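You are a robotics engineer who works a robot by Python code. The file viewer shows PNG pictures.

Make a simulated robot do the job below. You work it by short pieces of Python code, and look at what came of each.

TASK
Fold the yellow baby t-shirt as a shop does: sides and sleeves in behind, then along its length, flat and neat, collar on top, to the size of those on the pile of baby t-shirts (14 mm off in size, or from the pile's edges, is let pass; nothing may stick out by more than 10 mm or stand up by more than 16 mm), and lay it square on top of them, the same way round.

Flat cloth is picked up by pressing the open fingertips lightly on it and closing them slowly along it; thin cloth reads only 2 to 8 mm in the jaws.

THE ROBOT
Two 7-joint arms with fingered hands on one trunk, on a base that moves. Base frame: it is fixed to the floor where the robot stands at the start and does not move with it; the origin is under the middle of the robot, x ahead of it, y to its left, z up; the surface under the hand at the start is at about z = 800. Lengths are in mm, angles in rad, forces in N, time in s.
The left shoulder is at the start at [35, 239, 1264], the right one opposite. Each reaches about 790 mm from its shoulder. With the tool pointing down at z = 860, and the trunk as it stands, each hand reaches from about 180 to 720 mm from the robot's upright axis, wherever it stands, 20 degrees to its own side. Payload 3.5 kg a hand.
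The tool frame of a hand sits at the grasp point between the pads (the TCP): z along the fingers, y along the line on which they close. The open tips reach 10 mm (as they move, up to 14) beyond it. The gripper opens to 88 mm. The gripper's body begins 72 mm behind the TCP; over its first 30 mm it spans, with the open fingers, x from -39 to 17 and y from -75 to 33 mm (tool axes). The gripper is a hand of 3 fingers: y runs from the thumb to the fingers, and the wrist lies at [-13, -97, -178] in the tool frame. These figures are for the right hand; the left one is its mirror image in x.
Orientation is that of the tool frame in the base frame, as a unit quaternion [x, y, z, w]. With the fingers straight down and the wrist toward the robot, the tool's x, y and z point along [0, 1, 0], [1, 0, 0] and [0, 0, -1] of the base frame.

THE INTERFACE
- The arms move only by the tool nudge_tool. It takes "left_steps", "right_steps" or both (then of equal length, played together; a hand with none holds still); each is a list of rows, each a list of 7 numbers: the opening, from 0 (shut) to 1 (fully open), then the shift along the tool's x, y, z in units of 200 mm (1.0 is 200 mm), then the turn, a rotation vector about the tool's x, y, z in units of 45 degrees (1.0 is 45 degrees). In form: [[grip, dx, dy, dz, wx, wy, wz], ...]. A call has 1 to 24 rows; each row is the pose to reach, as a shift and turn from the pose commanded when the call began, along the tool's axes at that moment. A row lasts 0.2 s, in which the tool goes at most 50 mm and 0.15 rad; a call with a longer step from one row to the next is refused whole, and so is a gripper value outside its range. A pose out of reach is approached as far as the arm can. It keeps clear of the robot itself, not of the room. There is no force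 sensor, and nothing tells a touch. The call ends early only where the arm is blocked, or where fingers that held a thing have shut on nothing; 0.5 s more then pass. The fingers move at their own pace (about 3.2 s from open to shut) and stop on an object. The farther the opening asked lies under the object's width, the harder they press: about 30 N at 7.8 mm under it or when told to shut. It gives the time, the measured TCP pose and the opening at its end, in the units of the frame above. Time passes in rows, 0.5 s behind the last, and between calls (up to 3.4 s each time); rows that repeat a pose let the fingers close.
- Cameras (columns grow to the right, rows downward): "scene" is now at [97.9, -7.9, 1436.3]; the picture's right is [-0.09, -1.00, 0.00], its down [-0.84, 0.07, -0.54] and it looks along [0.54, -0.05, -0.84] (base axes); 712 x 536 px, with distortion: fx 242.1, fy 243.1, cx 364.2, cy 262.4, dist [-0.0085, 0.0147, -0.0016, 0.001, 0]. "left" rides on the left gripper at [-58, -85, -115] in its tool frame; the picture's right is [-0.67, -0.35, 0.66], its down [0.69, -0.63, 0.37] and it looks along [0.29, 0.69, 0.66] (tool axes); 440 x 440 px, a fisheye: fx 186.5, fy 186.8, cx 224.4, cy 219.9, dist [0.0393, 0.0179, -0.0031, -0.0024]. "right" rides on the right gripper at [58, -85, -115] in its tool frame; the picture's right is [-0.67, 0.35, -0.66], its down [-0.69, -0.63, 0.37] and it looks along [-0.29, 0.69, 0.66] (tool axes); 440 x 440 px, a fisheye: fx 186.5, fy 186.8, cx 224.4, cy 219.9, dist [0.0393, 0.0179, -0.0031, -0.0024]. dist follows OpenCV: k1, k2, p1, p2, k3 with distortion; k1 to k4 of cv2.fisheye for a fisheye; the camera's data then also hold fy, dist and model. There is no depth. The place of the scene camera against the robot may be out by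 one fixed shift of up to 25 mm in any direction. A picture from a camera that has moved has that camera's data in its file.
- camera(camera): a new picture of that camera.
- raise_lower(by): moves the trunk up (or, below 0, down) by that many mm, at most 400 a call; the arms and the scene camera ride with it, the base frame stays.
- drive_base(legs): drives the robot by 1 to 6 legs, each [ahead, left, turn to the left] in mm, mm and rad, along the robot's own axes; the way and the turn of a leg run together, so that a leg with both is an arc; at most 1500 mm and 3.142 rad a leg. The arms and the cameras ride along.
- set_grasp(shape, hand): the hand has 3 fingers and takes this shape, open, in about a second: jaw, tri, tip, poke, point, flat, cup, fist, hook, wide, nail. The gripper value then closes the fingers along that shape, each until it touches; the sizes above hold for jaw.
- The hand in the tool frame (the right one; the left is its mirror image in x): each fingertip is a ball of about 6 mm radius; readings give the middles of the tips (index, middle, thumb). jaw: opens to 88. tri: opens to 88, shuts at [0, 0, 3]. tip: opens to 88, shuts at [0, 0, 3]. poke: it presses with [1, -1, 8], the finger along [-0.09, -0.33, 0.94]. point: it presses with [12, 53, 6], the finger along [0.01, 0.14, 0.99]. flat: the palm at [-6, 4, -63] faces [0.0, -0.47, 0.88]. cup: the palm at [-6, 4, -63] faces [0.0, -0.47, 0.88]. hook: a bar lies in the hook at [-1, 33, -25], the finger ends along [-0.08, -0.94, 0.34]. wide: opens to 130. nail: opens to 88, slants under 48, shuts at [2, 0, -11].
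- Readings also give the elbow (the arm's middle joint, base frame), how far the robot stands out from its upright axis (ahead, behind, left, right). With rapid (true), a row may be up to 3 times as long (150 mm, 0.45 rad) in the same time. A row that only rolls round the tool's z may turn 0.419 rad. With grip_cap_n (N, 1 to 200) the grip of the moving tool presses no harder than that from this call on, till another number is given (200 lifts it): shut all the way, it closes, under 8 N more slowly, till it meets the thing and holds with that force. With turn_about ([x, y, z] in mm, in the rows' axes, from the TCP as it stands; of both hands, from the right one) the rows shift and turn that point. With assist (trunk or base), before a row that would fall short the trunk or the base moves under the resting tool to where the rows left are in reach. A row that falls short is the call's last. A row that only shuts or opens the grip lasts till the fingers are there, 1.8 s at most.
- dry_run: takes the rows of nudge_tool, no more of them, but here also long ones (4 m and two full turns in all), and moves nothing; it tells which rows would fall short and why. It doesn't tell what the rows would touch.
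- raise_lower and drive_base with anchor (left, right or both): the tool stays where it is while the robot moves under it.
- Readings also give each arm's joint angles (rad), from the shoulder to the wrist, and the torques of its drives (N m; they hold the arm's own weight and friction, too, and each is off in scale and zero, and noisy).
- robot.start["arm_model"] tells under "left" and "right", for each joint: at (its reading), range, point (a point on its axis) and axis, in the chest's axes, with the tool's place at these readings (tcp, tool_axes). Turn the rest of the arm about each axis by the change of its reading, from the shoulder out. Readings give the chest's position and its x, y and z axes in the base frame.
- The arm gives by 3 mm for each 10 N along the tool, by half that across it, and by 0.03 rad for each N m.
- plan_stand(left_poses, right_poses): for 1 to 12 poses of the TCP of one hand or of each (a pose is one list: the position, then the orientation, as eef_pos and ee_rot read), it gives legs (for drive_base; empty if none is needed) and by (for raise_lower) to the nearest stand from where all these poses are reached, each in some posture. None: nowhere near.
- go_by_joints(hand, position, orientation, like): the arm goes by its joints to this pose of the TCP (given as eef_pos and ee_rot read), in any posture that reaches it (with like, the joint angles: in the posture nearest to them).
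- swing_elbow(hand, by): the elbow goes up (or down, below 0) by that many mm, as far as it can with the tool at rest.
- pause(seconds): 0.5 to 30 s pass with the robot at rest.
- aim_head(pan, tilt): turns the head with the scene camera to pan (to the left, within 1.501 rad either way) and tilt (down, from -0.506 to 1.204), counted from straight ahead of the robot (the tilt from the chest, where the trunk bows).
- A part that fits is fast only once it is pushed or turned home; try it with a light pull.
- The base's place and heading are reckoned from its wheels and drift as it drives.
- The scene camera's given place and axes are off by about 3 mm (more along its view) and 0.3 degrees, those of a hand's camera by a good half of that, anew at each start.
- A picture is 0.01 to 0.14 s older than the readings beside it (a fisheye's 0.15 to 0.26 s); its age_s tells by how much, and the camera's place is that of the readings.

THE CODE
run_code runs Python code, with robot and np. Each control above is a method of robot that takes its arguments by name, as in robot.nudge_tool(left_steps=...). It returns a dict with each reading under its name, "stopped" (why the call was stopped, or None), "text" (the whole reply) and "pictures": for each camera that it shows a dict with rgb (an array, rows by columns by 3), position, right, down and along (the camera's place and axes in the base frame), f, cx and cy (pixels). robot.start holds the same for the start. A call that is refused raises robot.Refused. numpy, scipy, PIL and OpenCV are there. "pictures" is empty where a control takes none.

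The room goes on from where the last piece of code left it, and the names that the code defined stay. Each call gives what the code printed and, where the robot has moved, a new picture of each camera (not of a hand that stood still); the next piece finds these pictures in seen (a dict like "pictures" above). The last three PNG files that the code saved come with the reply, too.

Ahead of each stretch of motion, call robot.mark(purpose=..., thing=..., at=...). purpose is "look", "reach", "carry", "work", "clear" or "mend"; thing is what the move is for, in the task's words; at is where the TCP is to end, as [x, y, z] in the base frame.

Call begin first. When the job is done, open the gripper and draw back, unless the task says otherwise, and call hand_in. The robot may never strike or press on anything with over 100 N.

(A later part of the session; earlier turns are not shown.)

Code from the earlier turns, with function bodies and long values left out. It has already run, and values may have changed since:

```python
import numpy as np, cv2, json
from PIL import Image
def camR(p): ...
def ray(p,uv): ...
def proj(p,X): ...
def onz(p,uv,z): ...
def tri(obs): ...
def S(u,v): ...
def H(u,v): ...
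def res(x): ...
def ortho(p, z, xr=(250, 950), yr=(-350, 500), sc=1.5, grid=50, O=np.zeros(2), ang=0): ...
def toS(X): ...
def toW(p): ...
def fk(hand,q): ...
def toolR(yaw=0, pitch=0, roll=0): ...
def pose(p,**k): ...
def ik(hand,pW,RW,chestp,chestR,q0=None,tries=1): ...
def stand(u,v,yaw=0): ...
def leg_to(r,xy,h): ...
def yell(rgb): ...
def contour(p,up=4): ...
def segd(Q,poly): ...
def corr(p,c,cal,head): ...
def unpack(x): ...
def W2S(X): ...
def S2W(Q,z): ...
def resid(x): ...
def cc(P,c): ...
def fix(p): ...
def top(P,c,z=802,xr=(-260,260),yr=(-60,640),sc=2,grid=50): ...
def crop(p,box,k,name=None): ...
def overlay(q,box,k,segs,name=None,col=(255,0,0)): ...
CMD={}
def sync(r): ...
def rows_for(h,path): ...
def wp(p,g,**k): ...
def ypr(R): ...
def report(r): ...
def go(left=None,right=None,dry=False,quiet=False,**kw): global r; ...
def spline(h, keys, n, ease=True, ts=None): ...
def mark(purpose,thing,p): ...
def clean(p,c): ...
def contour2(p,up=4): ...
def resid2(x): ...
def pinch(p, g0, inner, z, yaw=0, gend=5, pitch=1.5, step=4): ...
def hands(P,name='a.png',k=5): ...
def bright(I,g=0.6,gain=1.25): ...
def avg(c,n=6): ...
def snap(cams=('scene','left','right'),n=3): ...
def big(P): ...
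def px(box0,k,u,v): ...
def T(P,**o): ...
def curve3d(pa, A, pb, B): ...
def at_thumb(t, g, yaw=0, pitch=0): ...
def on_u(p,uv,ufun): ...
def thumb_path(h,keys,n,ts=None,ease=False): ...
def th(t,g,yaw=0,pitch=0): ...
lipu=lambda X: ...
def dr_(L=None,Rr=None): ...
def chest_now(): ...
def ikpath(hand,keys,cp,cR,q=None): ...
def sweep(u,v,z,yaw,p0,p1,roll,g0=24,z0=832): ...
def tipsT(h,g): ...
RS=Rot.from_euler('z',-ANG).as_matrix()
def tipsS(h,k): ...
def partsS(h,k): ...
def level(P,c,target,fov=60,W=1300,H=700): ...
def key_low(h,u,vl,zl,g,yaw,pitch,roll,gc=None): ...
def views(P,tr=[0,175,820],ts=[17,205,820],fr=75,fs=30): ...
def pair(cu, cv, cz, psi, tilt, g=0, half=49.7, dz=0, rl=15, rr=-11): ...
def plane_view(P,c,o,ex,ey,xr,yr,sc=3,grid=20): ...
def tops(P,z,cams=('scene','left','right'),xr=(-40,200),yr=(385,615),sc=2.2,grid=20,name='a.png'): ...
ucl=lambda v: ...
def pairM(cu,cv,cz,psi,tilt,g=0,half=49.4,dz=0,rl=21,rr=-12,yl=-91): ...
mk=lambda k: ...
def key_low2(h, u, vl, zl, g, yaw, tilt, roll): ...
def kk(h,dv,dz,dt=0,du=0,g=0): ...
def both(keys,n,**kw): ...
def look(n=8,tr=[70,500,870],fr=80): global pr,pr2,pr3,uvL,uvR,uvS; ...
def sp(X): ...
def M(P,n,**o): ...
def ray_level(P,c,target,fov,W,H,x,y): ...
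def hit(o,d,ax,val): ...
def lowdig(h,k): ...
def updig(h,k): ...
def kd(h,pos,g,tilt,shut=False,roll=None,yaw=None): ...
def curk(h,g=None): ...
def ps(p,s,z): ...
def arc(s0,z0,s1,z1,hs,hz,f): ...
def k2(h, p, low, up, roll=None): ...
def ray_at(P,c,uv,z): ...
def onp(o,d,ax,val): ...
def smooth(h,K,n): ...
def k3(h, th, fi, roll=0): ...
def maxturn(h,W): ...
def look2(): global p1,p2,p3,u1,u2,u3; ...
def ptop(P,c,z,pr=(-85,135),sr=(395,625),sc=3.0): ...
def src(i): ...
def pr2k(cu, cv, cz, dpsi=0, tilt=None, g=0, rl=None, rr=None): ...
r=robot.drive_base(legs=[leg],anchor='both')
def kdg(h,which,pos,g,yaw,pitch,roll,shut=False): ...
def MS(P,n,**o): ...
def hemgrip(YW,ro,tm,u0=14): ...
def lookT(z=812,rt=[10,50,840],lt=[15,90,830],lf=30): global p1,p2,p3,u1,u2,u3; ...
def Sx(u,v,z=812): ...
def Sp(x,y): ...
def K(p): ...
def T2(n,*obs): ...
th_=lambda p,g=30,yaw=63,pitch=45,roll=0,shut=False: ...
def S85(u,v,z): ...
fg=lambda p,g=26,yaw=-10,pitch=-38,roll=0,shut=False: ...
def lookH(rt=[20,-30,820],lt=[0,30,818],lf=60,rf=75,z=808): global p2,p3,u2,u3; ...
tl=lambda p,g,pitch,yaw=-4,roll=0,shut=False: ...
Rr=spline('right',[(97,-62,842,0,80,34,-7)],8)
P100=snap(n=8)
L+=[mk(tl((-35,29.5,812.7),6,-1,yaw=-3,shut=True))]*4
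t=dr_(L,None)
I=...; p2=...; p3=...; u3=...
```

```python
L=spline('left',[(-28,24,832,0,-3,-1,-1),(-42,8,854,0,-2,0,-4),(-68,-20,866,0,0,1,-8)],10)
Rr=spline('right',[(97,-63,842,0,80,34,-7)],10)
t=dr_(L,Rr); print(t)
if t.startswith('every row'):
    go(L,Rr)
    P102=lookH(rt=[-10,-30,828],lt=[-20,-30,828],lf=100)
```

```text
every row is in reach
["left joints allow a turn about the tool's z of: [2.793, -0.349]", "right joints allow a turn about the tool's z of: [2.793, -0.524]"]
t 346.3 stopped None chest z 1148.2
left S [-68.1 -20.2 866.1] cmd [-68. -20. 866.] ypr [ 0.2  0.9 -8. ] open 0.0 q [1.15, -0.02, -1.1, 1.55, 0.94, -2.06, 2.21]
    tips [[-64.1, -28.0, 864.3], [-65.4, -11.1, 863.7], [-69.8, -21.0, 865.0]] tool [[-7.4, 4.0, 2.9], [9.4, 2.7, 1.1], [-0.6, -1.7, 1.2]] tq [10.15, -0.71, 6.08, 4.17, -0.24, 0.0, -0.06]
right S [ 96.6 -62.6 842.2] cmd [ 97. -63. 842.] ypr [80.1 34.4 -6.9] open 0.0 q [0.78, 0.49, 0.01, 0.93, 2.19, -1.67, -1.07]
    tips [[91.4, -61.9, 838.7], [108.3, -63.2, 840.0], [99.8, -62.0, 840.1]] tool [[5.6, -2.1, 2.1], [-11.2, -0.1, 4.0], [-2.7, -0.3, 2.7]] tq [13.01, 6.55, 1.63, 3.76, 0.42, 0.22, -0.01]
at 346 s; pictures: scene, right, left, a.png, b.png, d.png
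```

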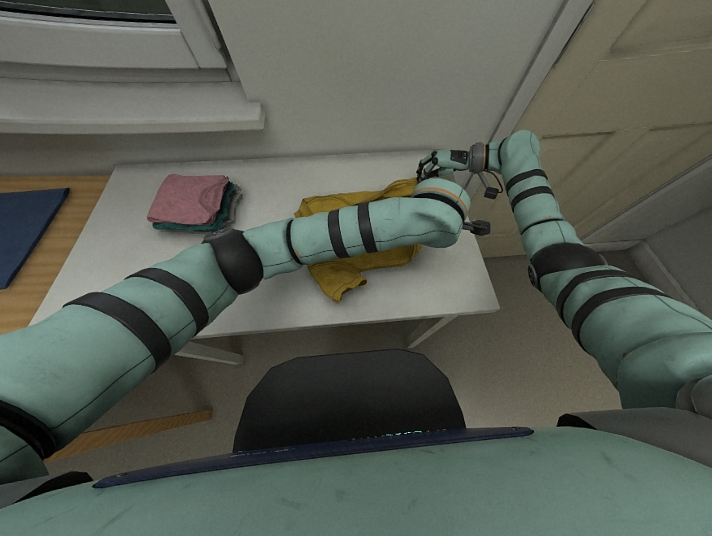

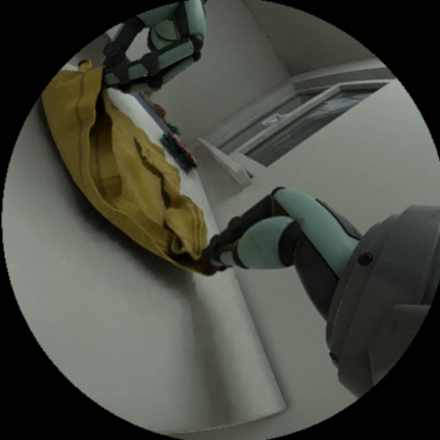

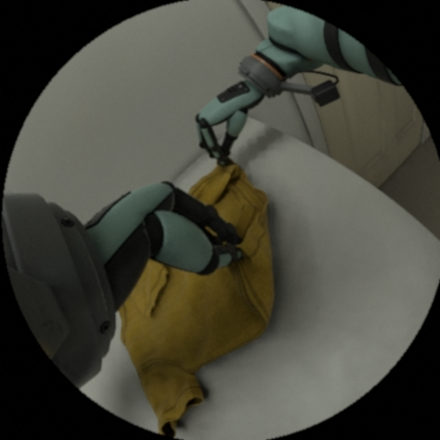

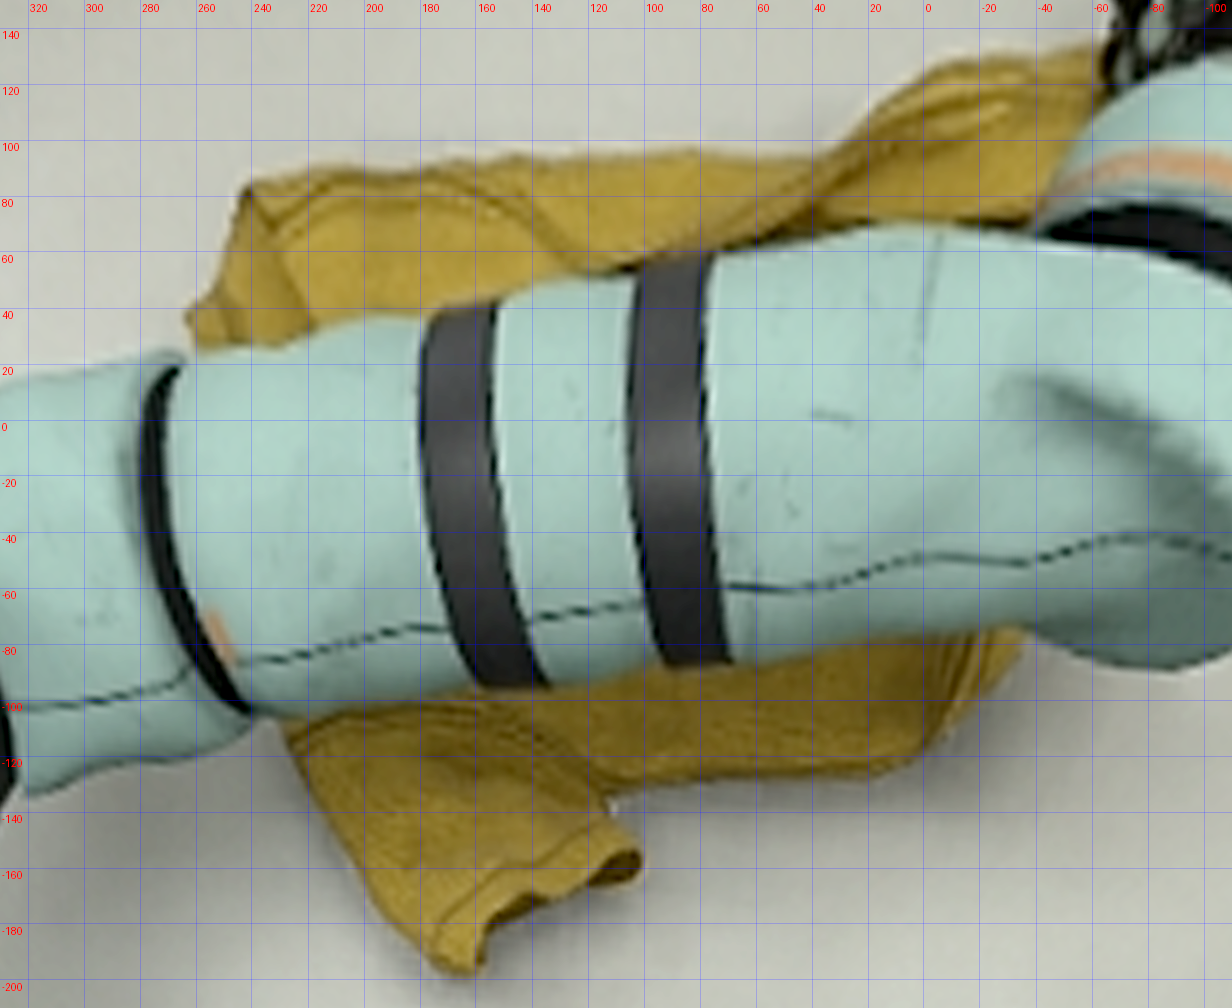

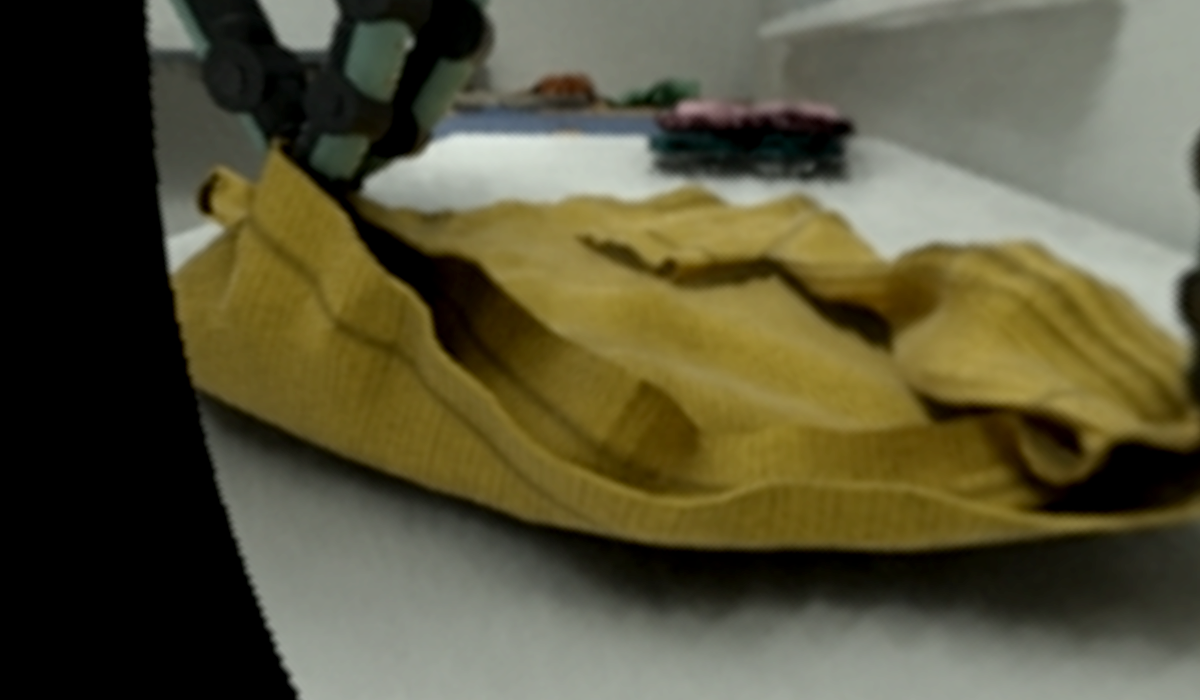

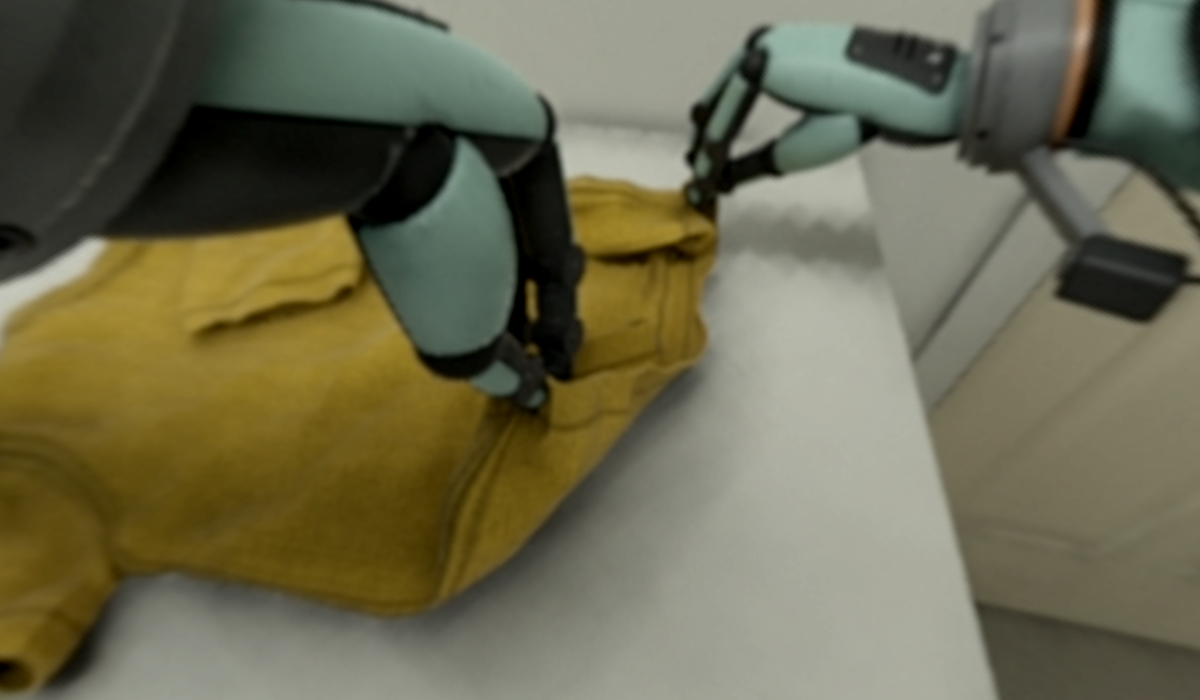

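```python
L=spline('left',[(-98,-55,858,0,3,3,-14),(-122,-82,838,0,5,5,-20)],10)
Rr=spline('right',[(104,-73,840,0,80,34,-7),(111,-81,835,0,80,34,-6)],10)
t=dr_(L,Rr); print(t,partsS('left',(-122,-82,838,0,5,5,-20)))
if t.startswith('every row'):
    mark("mend","hem of the yellow baby t-shirt",[-122,-82,838])
    go(L,Rr)
    P103=lookH(rt=[20,-60,825],lt=[0,-60,825],lf=90,rf=95)
```

```text
every row is in reach {'cam': array([-216., -105.,  958.]), 'c1': array([-204.,  -80.,  905.]), 'c2': array([-206.,  -28.,  886.]), 'c3': array([-96., -71., 914.]), 'wrist': array([-239.,  -19.,  992.])}
["left joints allow a turn about the tool's z of: [2.967, -0.175]", "right joints allow a turn about the tool's z of: [2.443, -0.175]"]
t 348.8 stopped None chest z 1149.0
left S [-122.1  -81.4  838.5] cmd [-122.  -82.  838.] ypr [  4.9   5.  -20.2] open 0.0 q [1.31, -0.1, -1.44, 1.5, 0.88, -1.87, 2.68]
    tips [[-117.4, -89.0, 838.7], [-119.7, -73.7, 834.2], [-123.5, -82.5, 838.2]] tool [[-7.4, 4.0, 2.9], [8.6, 2.6, 1.7], [-0.9, -1.5, 0.5]] tq [9.01, -1.76, 6.85, 3.85, 0.0, 0.06, -0.06]
right S [111.  -80.5 834.5] cmd [111. -81. 835.] ypr [80.2 34.2 -6. ] open 0.0 q [0.89, 0.5, 0.02, 0.68, 2.22, -1.75, -1.17]
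    tips [[105.7, -79.8, 831.1], [122.6, -81.0, 832.1], [114.1, -79.9, 832.3]] tool [[5.6, -2.1, 2.1], [-11.2, -0.1, 4.0], [-2.7, -0.3, 2.7]] tq [14.51, 7.11, 1.41, 4.19, 0.47, 0.48, -0.06]
at 349 s; pictures: scene, right, left, a.png, b.png, d.png
```

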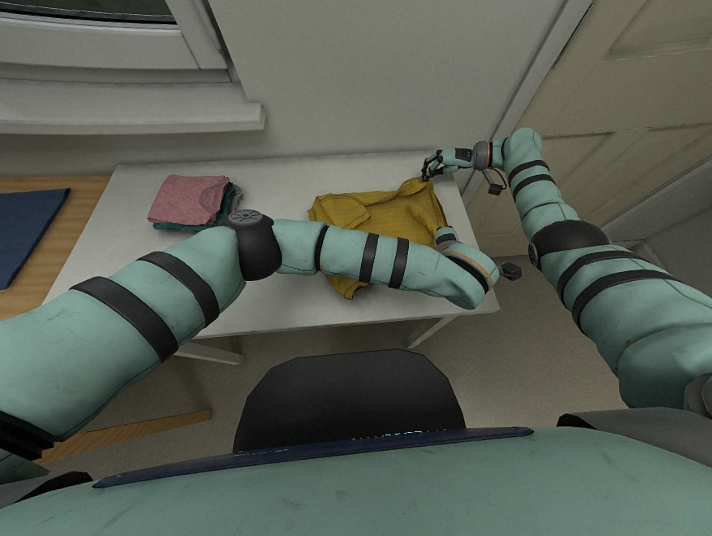

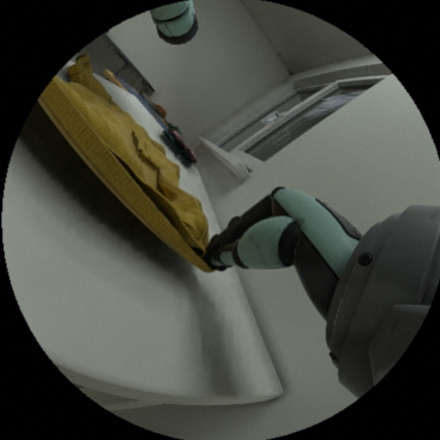

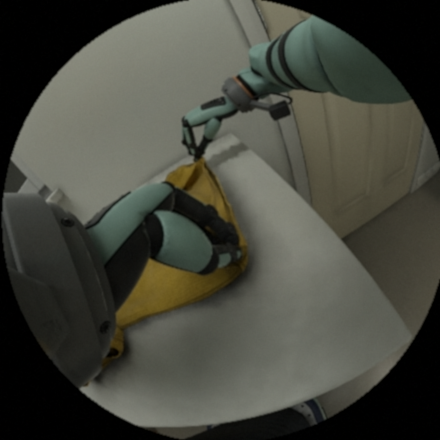

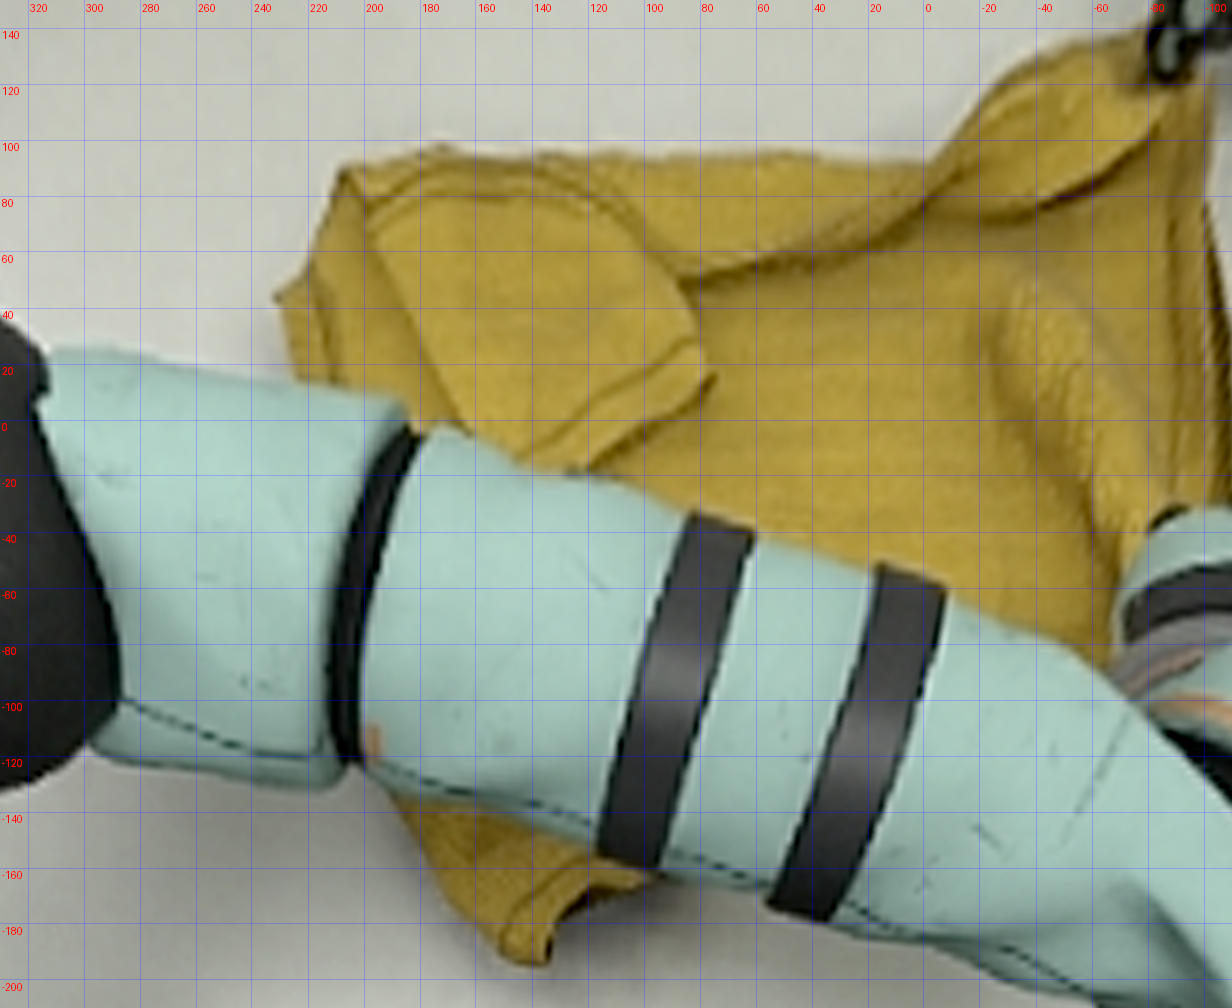

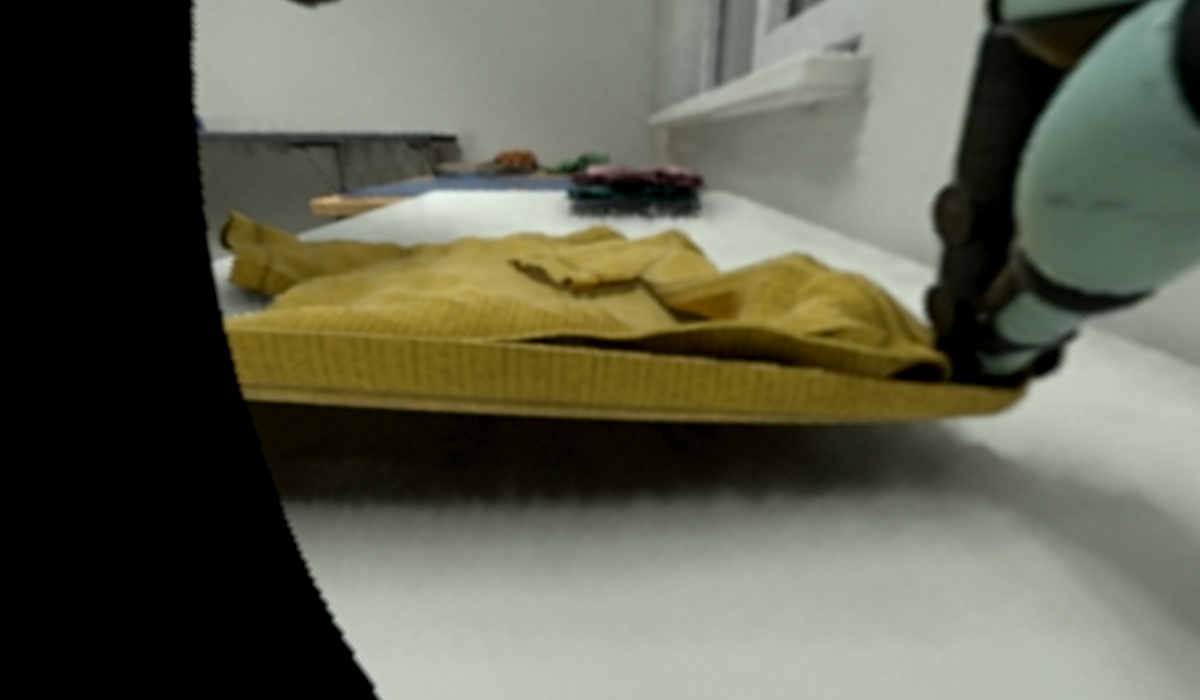

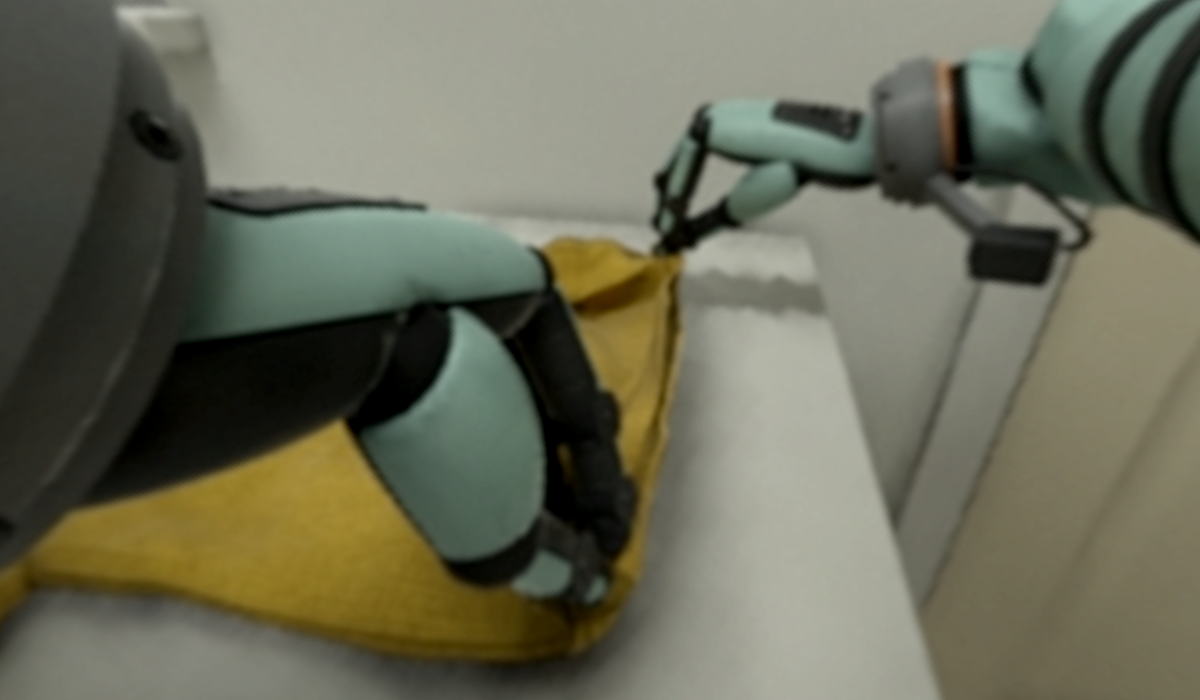

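```python
L=spline('left',[(-121,-85,824,0,5,5,-20),(-121,-88,815,0,5,5,-20),(-121,-88,815,0,5,5,-20)],14,ts=[0,.25,.5,1])
Rr=spline('right',[(100,-86,840,0,81,36,-5),(78,-92,846,0,84,40,-5),(54,-96,840,0,87,44,-6),(38,-98,827,0,88,45,-6)],14,ts=[0,.25,.5,.75,1])
t=dr_(L,Rr); print(t)
if t.startswith('every row'):
    mark("work","fold the far side of the yellow baby t-shirt in",[38,-98,827])
    go(L,Rr)
    P104=lookH(rt=[20,-90,818],lt=[20,-60,818],lf=70,rf=70)
    Image.fromarray(np.asarray(bright(top(P104,'scene',z=808,xr=(-210,150),yr=(-160,280),sc=2.8,grid=20),.7,1.3))).save('a.png')
```

```text
every row is in reach
["left joints allow a turn about the tool's z of: [2.793, -0.349]", "right joints allow a turn about the tool's z of: [3.316, -0.524]"]
t 351.9 stopped None chest z 1148.9
left S [-120.9  -87.9  815.5] cmd [-121.  -88.  815.] ypr [  4.8   4.9 -20.1] open 0.0 q [1.35, -0.13, -1.52, 1.42, 0.87, -1.76, 2.7]
    tips [[-116.2, -95.4, 815.7], [-118.6, -80.1, 811.2], [-123.1, -89.1, 814.8]] tool [[-7.4, 4.0, 2.9], [8.6, 2.6, 1.7], [-0.8, -2.3, 0.8]] tq [9.7, -0.03, 6.74, 2.97, -0.31, -0.17, -0.03]
right S [ 37.8 -97.8 827.4] cmd [ 38. -98. 827.] ypr [88.  45.  -6.3] open 0.0 q [0.7, 0.52, 0.09, 0.82, 2.53, -2.03, -1.09]
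    tips [[32.5, -97.2, 824.0], [49.4, -96.3, 825.4], [40.8, -96.4, 825.5]] tool [[5.6, -2.1, 2.1], [-11.2, -0.1, 4.0], [-2.7, -0.3, 2.7]] tq [12.21, 7.56, 1.26, 3.56, 0.46, 0.17, 0.02]
at 352 s; pictures: scene, right, left, b.png, d.png, a.png
```

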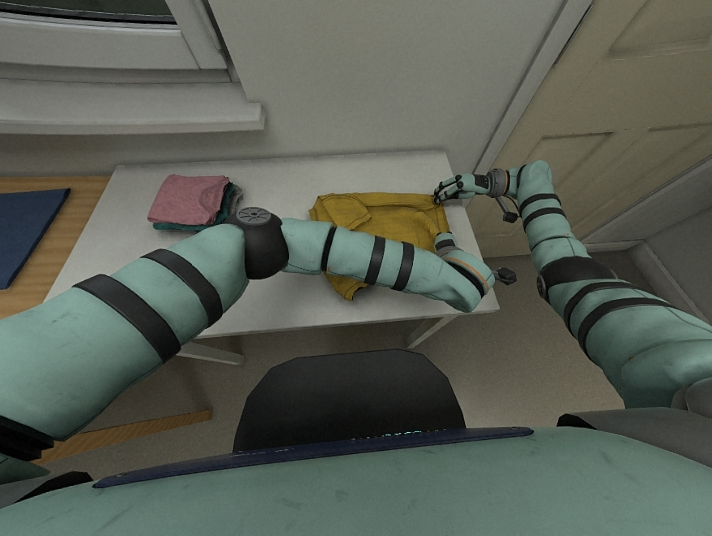

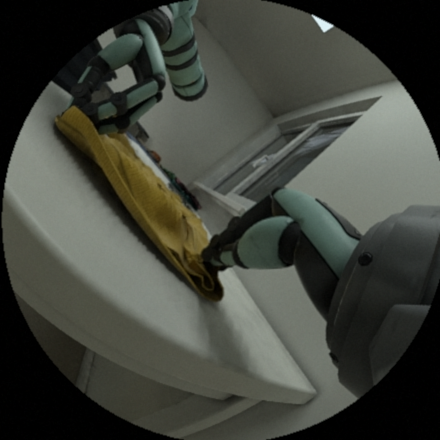

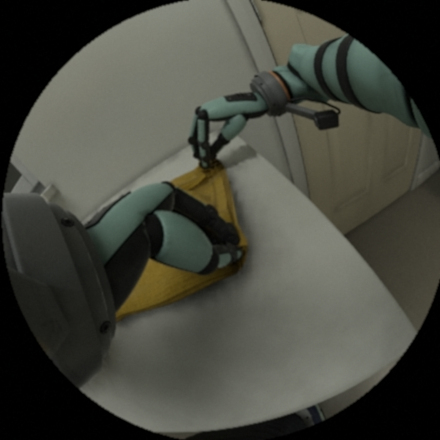

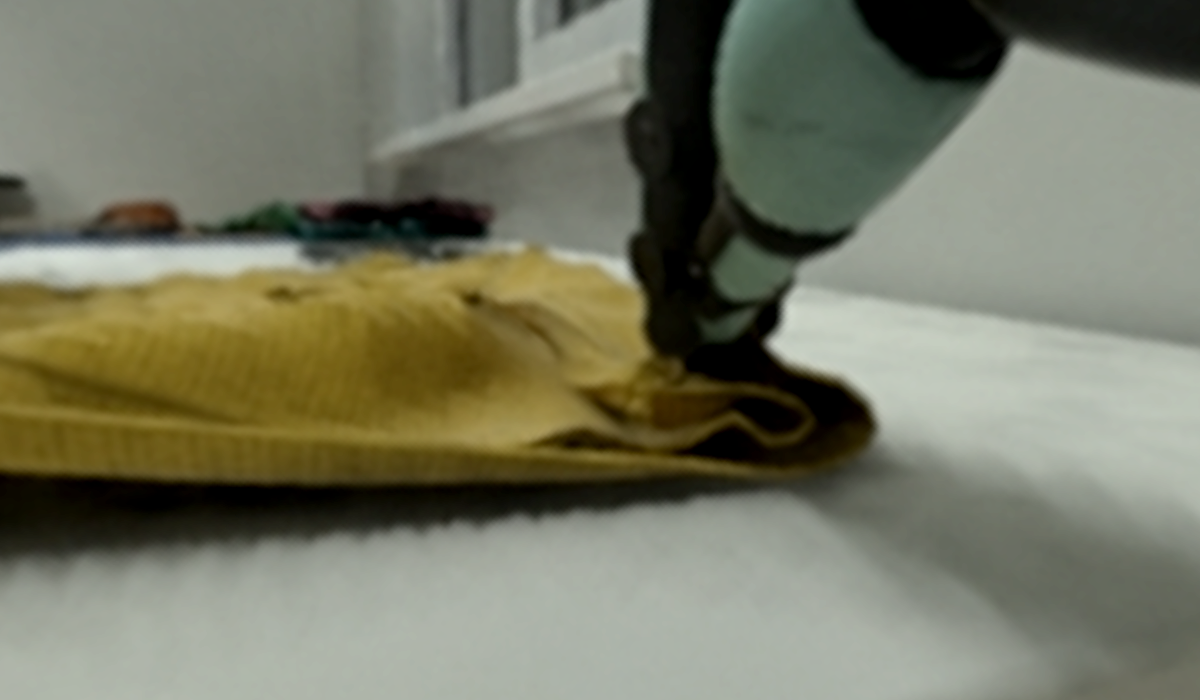

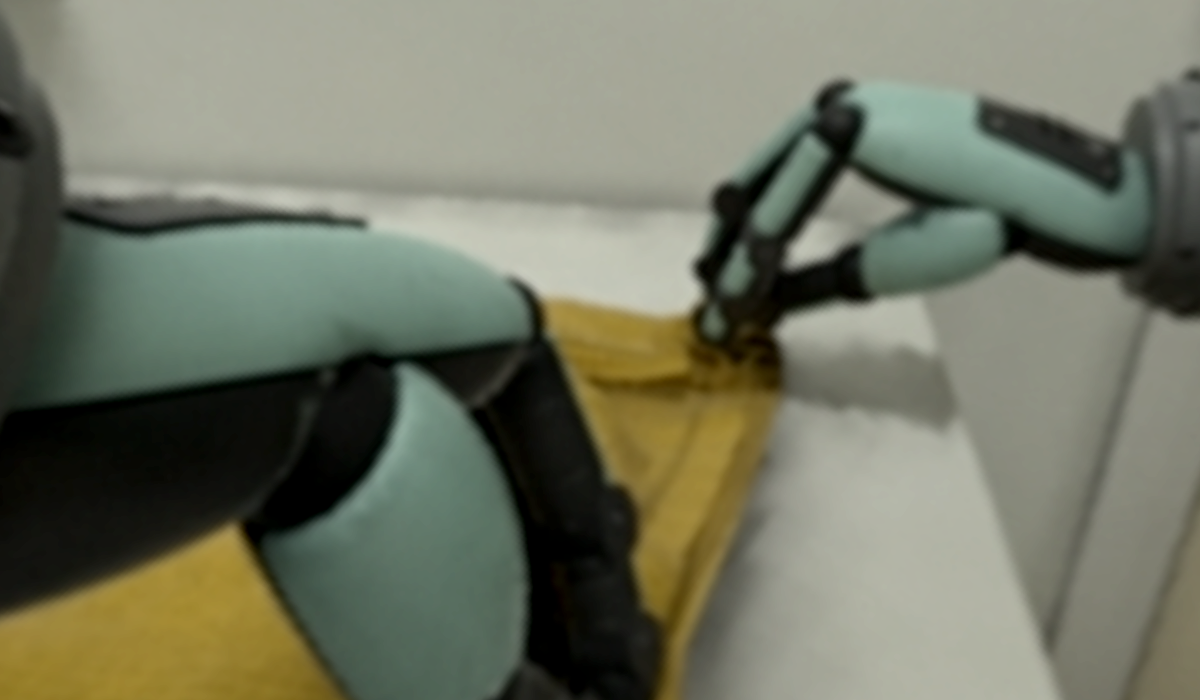

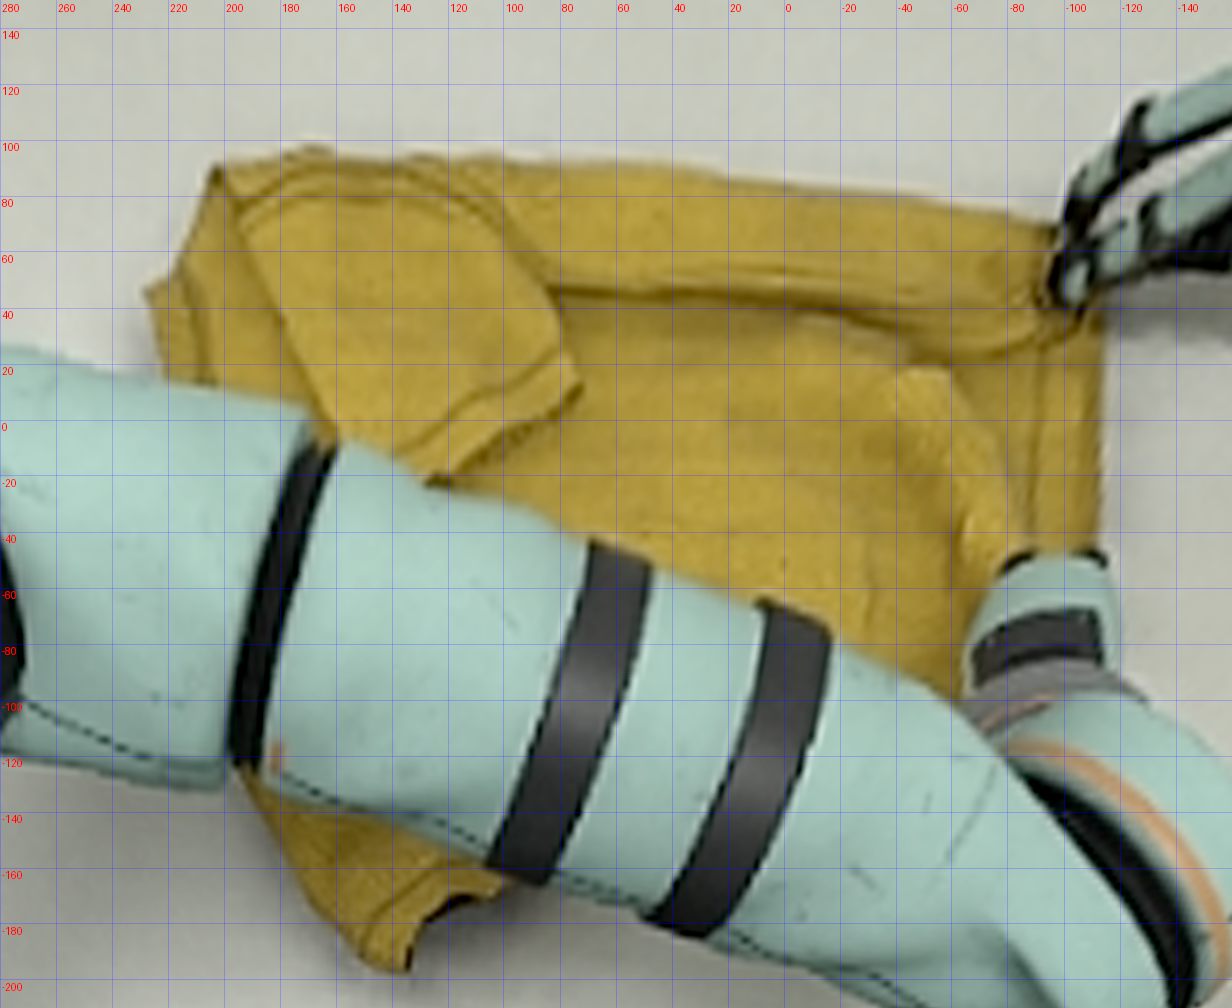

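```python
k0=curk('left'); f0=tipsS('left',(*k0[:3],3,*k0[4:]))[:2].mean(0)
L=[mk(kdg('left','fing',f0+[-1,-3,0],g,5,5,-20)) for g in (14,14,17,17)]
k1=kdg('left','fing',f0+[-1,-3,0],17,5,5,-20); print(tipsS('left',k1).round(1))
t=dr_(L,None); print(t)
if t.startswith('every row'):
    mark("clear","near hem corner of the yellow baby t-shirt",[-125,-90,850])
    go(L,None,quiet=True)
    kp=kdg('left','thumb',(-36,88,826),28,16,42,0)
    L=spline('left',[(k1[0]+1,k1[1]+1,845,18,5,6,-18),(-105,-45,880,22,7,14,-12),(-55,50,875,27,13,32,-4),kp],18,ts=[0,.18,.4,.75,1])
    t=dr_(L,None); print(t,maxturn('left',L),partsS('left',kp))
    if t.startswith('every row'):
        mark("reach","far sleeve of the yellow baby t-shirt",list(kp[:3]))
        go(L,None)
        P105=lookH(rt=[-30,-70,818],lt=[0,100,815],lf=55,rf=85)
        Image.fromarray(np.asarray(bright(top(P105,'scene',z=808,xr=(-210,150),yr=(-160,280),sc=2.8,grid=20),.7,1.3))).save('a.png')
```

```text
[[-114.1  -96.5  813.4]
 [-114.9  -83.1  809.4]
 [-144.1  -93.8  810.7]]
every row is in reach
["left joints allow a turn about the tool's z of: [2.793, -0.349]"]
every row is in reach 0.08407967089142672 {'cam': array([-141.,   -3.,  870.]), 'c1': array([-118.,   47.,  845.]), 'c2': array([-133.,  101.,  845.]), 'c3': array([-41.,  69., 917.]), 'wrist': array([-210.,   52.,  909.])}
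["left joints allow a turn about the tool's z of: [2.094, -0.524]"]
t 357.4 stopped None chest z 1149.0
left S [-22.7  92.3 842.2] cmd [-22.6  91.8 841.9] ypr [16.3 42.  -0.5] open 27.4 q [1.05, 0.08, -1.46, 1.54, 0.56, -2.53, 2.77]
    tips [[-5.4, 91.6, 853.1], [-9.6, 105.8, 853.6], [-36.6, 88.2, 826.6]] tool [[-5.5, 19.5, 2.9], [9.3, 19.8, 2.4], [0.0, -21.2, 1.9]] tq [9.57, -0.23, 5.91, 3.89, -0.39, -0.46, -0.01]
right S [ 37.8 -97.9 827.4] cmd [ 38. -98. 827.] ypr [88.  45.  -6.3] open 0.0 q [0.7, 0.52, 0.09, 0.82, 2.53, -2.03, -1.09]
    tips [[32.4, -97.3, 824.0], [49.4, -96.4, 825.4], [40.8, -96.5, 825.5]] tool [[5.6, -2.1, 2.1], [-11.2, -0.1, 4.0], [-2.7, -0.3, 2.7]] tq [12.31, 6.56, 1.24, 3.9, 0.44, 0.22, 0.0]
at 357 s; pictures: scene, left, b.png, d.png, a.png
```

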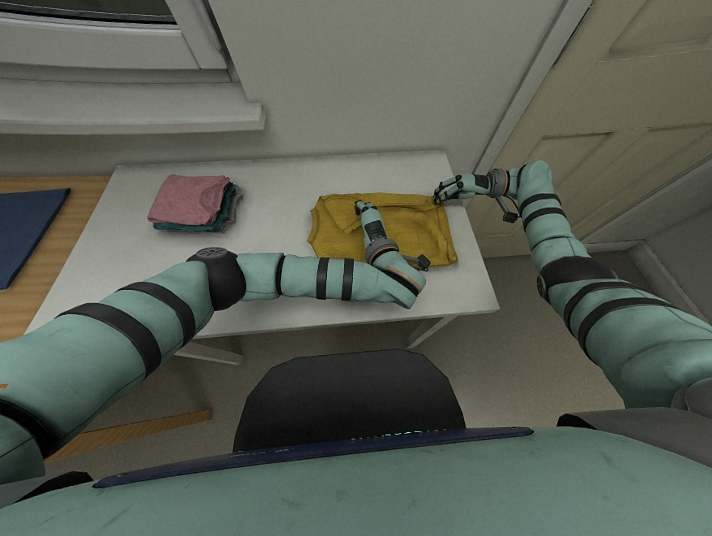

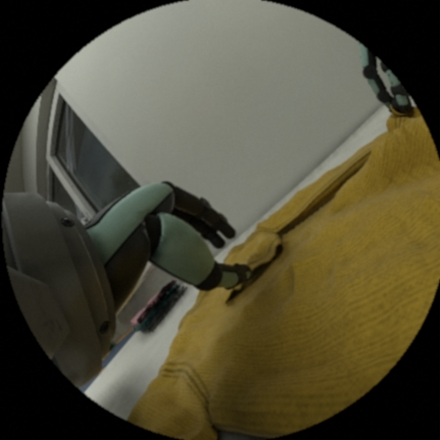

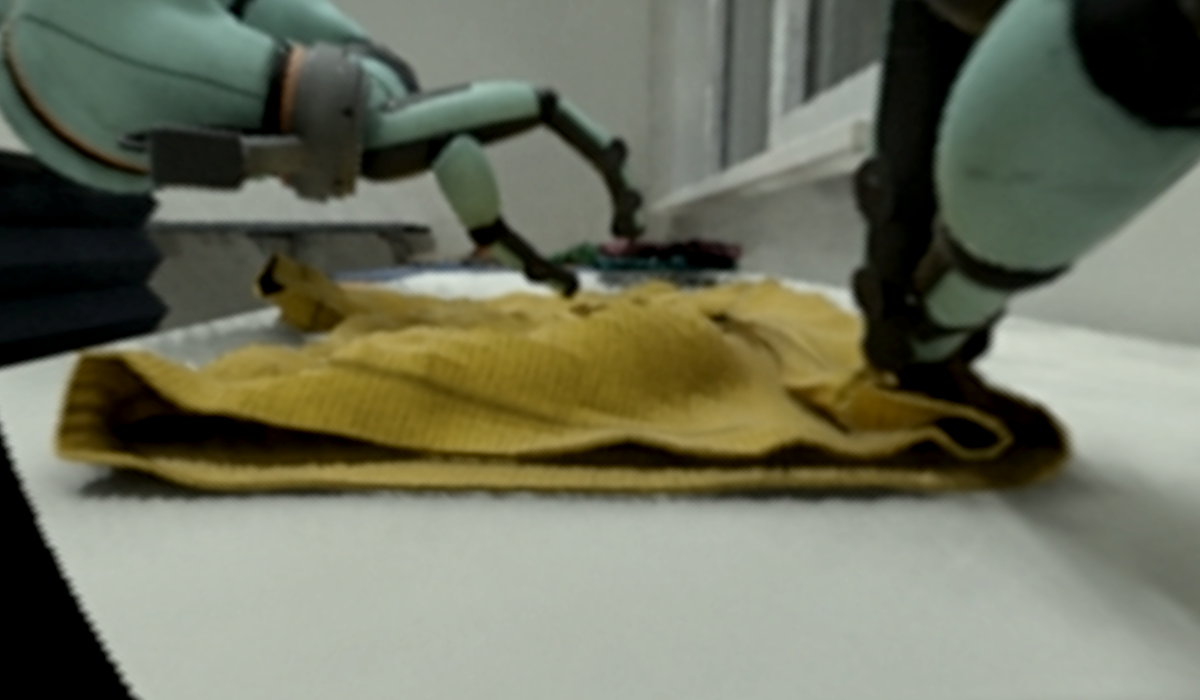

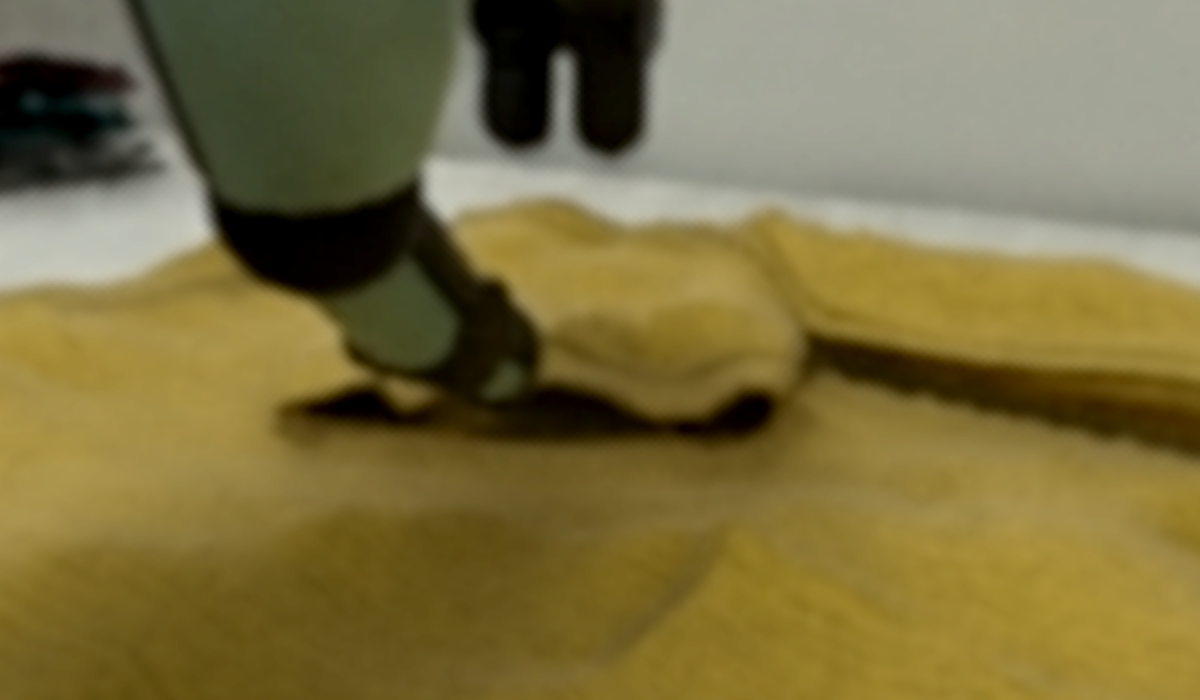

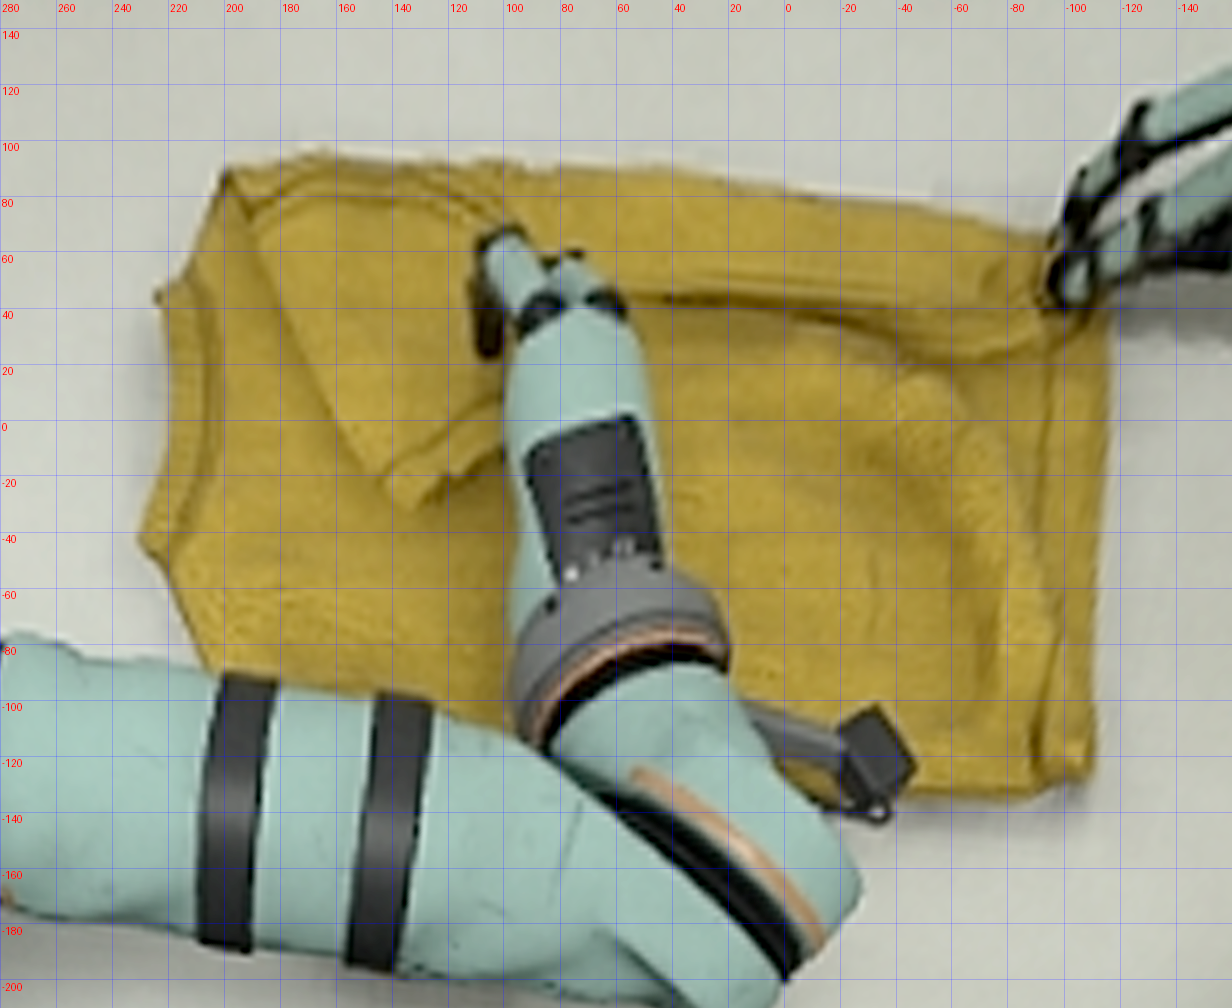

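```python
l_=cc(P105,'left')
def hitline(cam,uv,A,B):
    d=RS@ray(cam,uv)[0]; C=toS(cam['position']); n=np.array([B[1]-A[1],A[0]-B[0],0.]); t=(np.array([A[0],A[1],0])-C)@n/(d@n); return C+t*d
for nm,(x,y) in [('tip',(283,412)),('hole1 top',(360,390)),('dip',(415,412)),('gap top',(560,385)),('gap bottom',(560,435)),('dip2',(670,422)),('hole2 top',(750,392)),('low corner',(780,410))]:
    print(nm,hitline(l_,u3[y,x],(-34,132),(8,73)).round(1))
s_=cc(P105,'scene')
MS(P105,'tip',left=u3[412,283],scene=proj(s_,[toW([-31,133,808])])[0])
s4=cc(P104,'scene')
T2('low corner',(P105,'left',u3[408,778]),(P104,'scene',proj(s4,[toW([12,73,808])])[0]))
T2('armpit',(P105,'left',u3[332,808]),(P104,'scene',proj(s4,[toW([47,84,808])])[0]))
I,_,_=level(P105,'left',[-5,100,812],fov=32,W=1200,H=600); Image.fromarray(np.asarray(bright(I,.6,1.6))).save('d.png')
```

```text
tip [-35.5 134.1 808. ]
hole1 top [-28.6 124.4 811.5]
dip [-23.9 117.7 808. ]
gap top [-11.   99.7 812.2]
gap bottom [-11.1  99.8 804.1]
dip2 [ -1.3  86.  806.2]
hole2 top [  5.7  76.2 811. ]
low corner [  8.5  72.4 808.1]
tip [-33.7 133.7 808.8] err 2.0
low corner [ 11.6  73.5 807.6] err 0.8
armpit [ 44.9  84.5 810.2] err 0.3
at 357 s; pictures: d.png
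```

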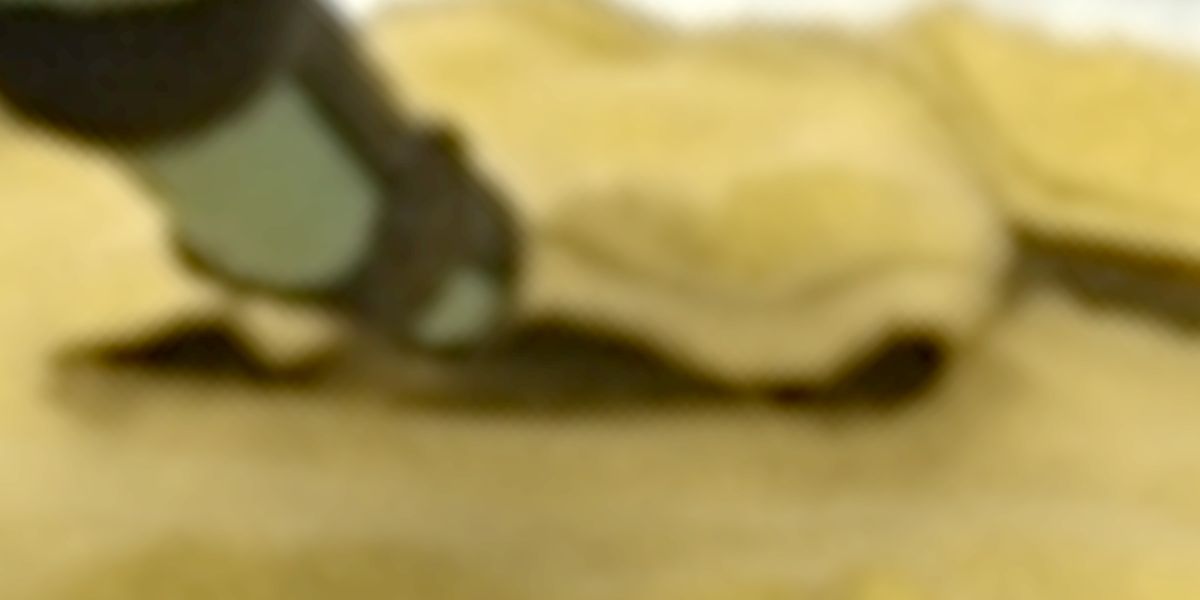

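```python
fl=lambda p,g,pitch,yaw=22,roll=0,shut=False:kdg('left','fing',p,g,yaw,pitch,roll,shut=shut)
F=np.array([12,112,812.])
L=spline('left',[fl(F+[-6,-4,28],30,24,yaw=19),fl(F+[0,0,10],32,8),fl(F,32,4)],10,ts=[0,.45,.8,1],ease=False)
L+=[mk(fl(F,g,p)) for g,p in [(32,4),(28,4.5),(24,5),(20,5.5),(16,6),(12,7)]]+[mk(fl(F+[0,0,.8],6,8,shut=True))]*4
print(tipsS('left',fl(F,32,4)).round(1),tipsS('left',fl(F,12,7)).round(1))
t=dr_(L,None); print(t,maxturn('left',L))
if t.startswith('every row'):
    go(L,None,grip_cap_n=14)
    P106=snap(n=4)
    I,p3,u3=level(P106,'left',[5,108,815],fov=60,W=1200,H=800); Image.fromarray(np.asarray(bright(I,.8,1.6))).save('d.png')
```

```text
[[ 14.6 105.5 811.6]
 [  9.4 118.5 812.4]
 [-28.7  93.4 810.2]] [[ 14.7 105.5 811.6]
 [  9.3 118.5 812.4]
 [-10.1 100.9 810.3]]
every row is in reach 0.09129472155023508
["left joints allow a turn about the tool's z of: [3.316, -0.698]"]
t 361.9 stopped None chest z 1149.2
left S [  4.  107.2 815.4] cmd [  4.3 106.7 815.4] ypr [21.9  7.7 -0.1] open 6.9 q [1.02, 0.12, -1.07, 1.48, 0.84, -2.25, 2.4]
    tips [[12.2, 105.8, 814.7], [5.4, 117.4, 815.5], [1.0, 105.8, 815.4]] tool [[-4.4, 6.9, 1.6], [8.9, 5.0, 0.6], [-0.2, -3.3, -0.4]] tq [11.11, -0.27, 5.65, 4.14, -0.28, -0.22, -0.02]
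right S [ 37.8 -97.9 827.4] cmd [ 38. -98. 827.] ypr [88.  45.  -6.3] open 0.0 q [0.7, 0.52, 0.09, 0.82, 2.53, -2.04, -1.09]
    tips [[32.5, -97.3, 824.0], [49.5, -96.5, 825.4], [40.9, -96.6, 825.5]] tool [[5.6, -2.1, 2.1], [-11.2, -0.1, 4.0], [-2.7, -0.3, 2.7]] tq [12.3, 6.95, 1.38, 3.63, 0.4, 0.23, 0.01]
at 362 s; pictures: scene, left, d.png
```

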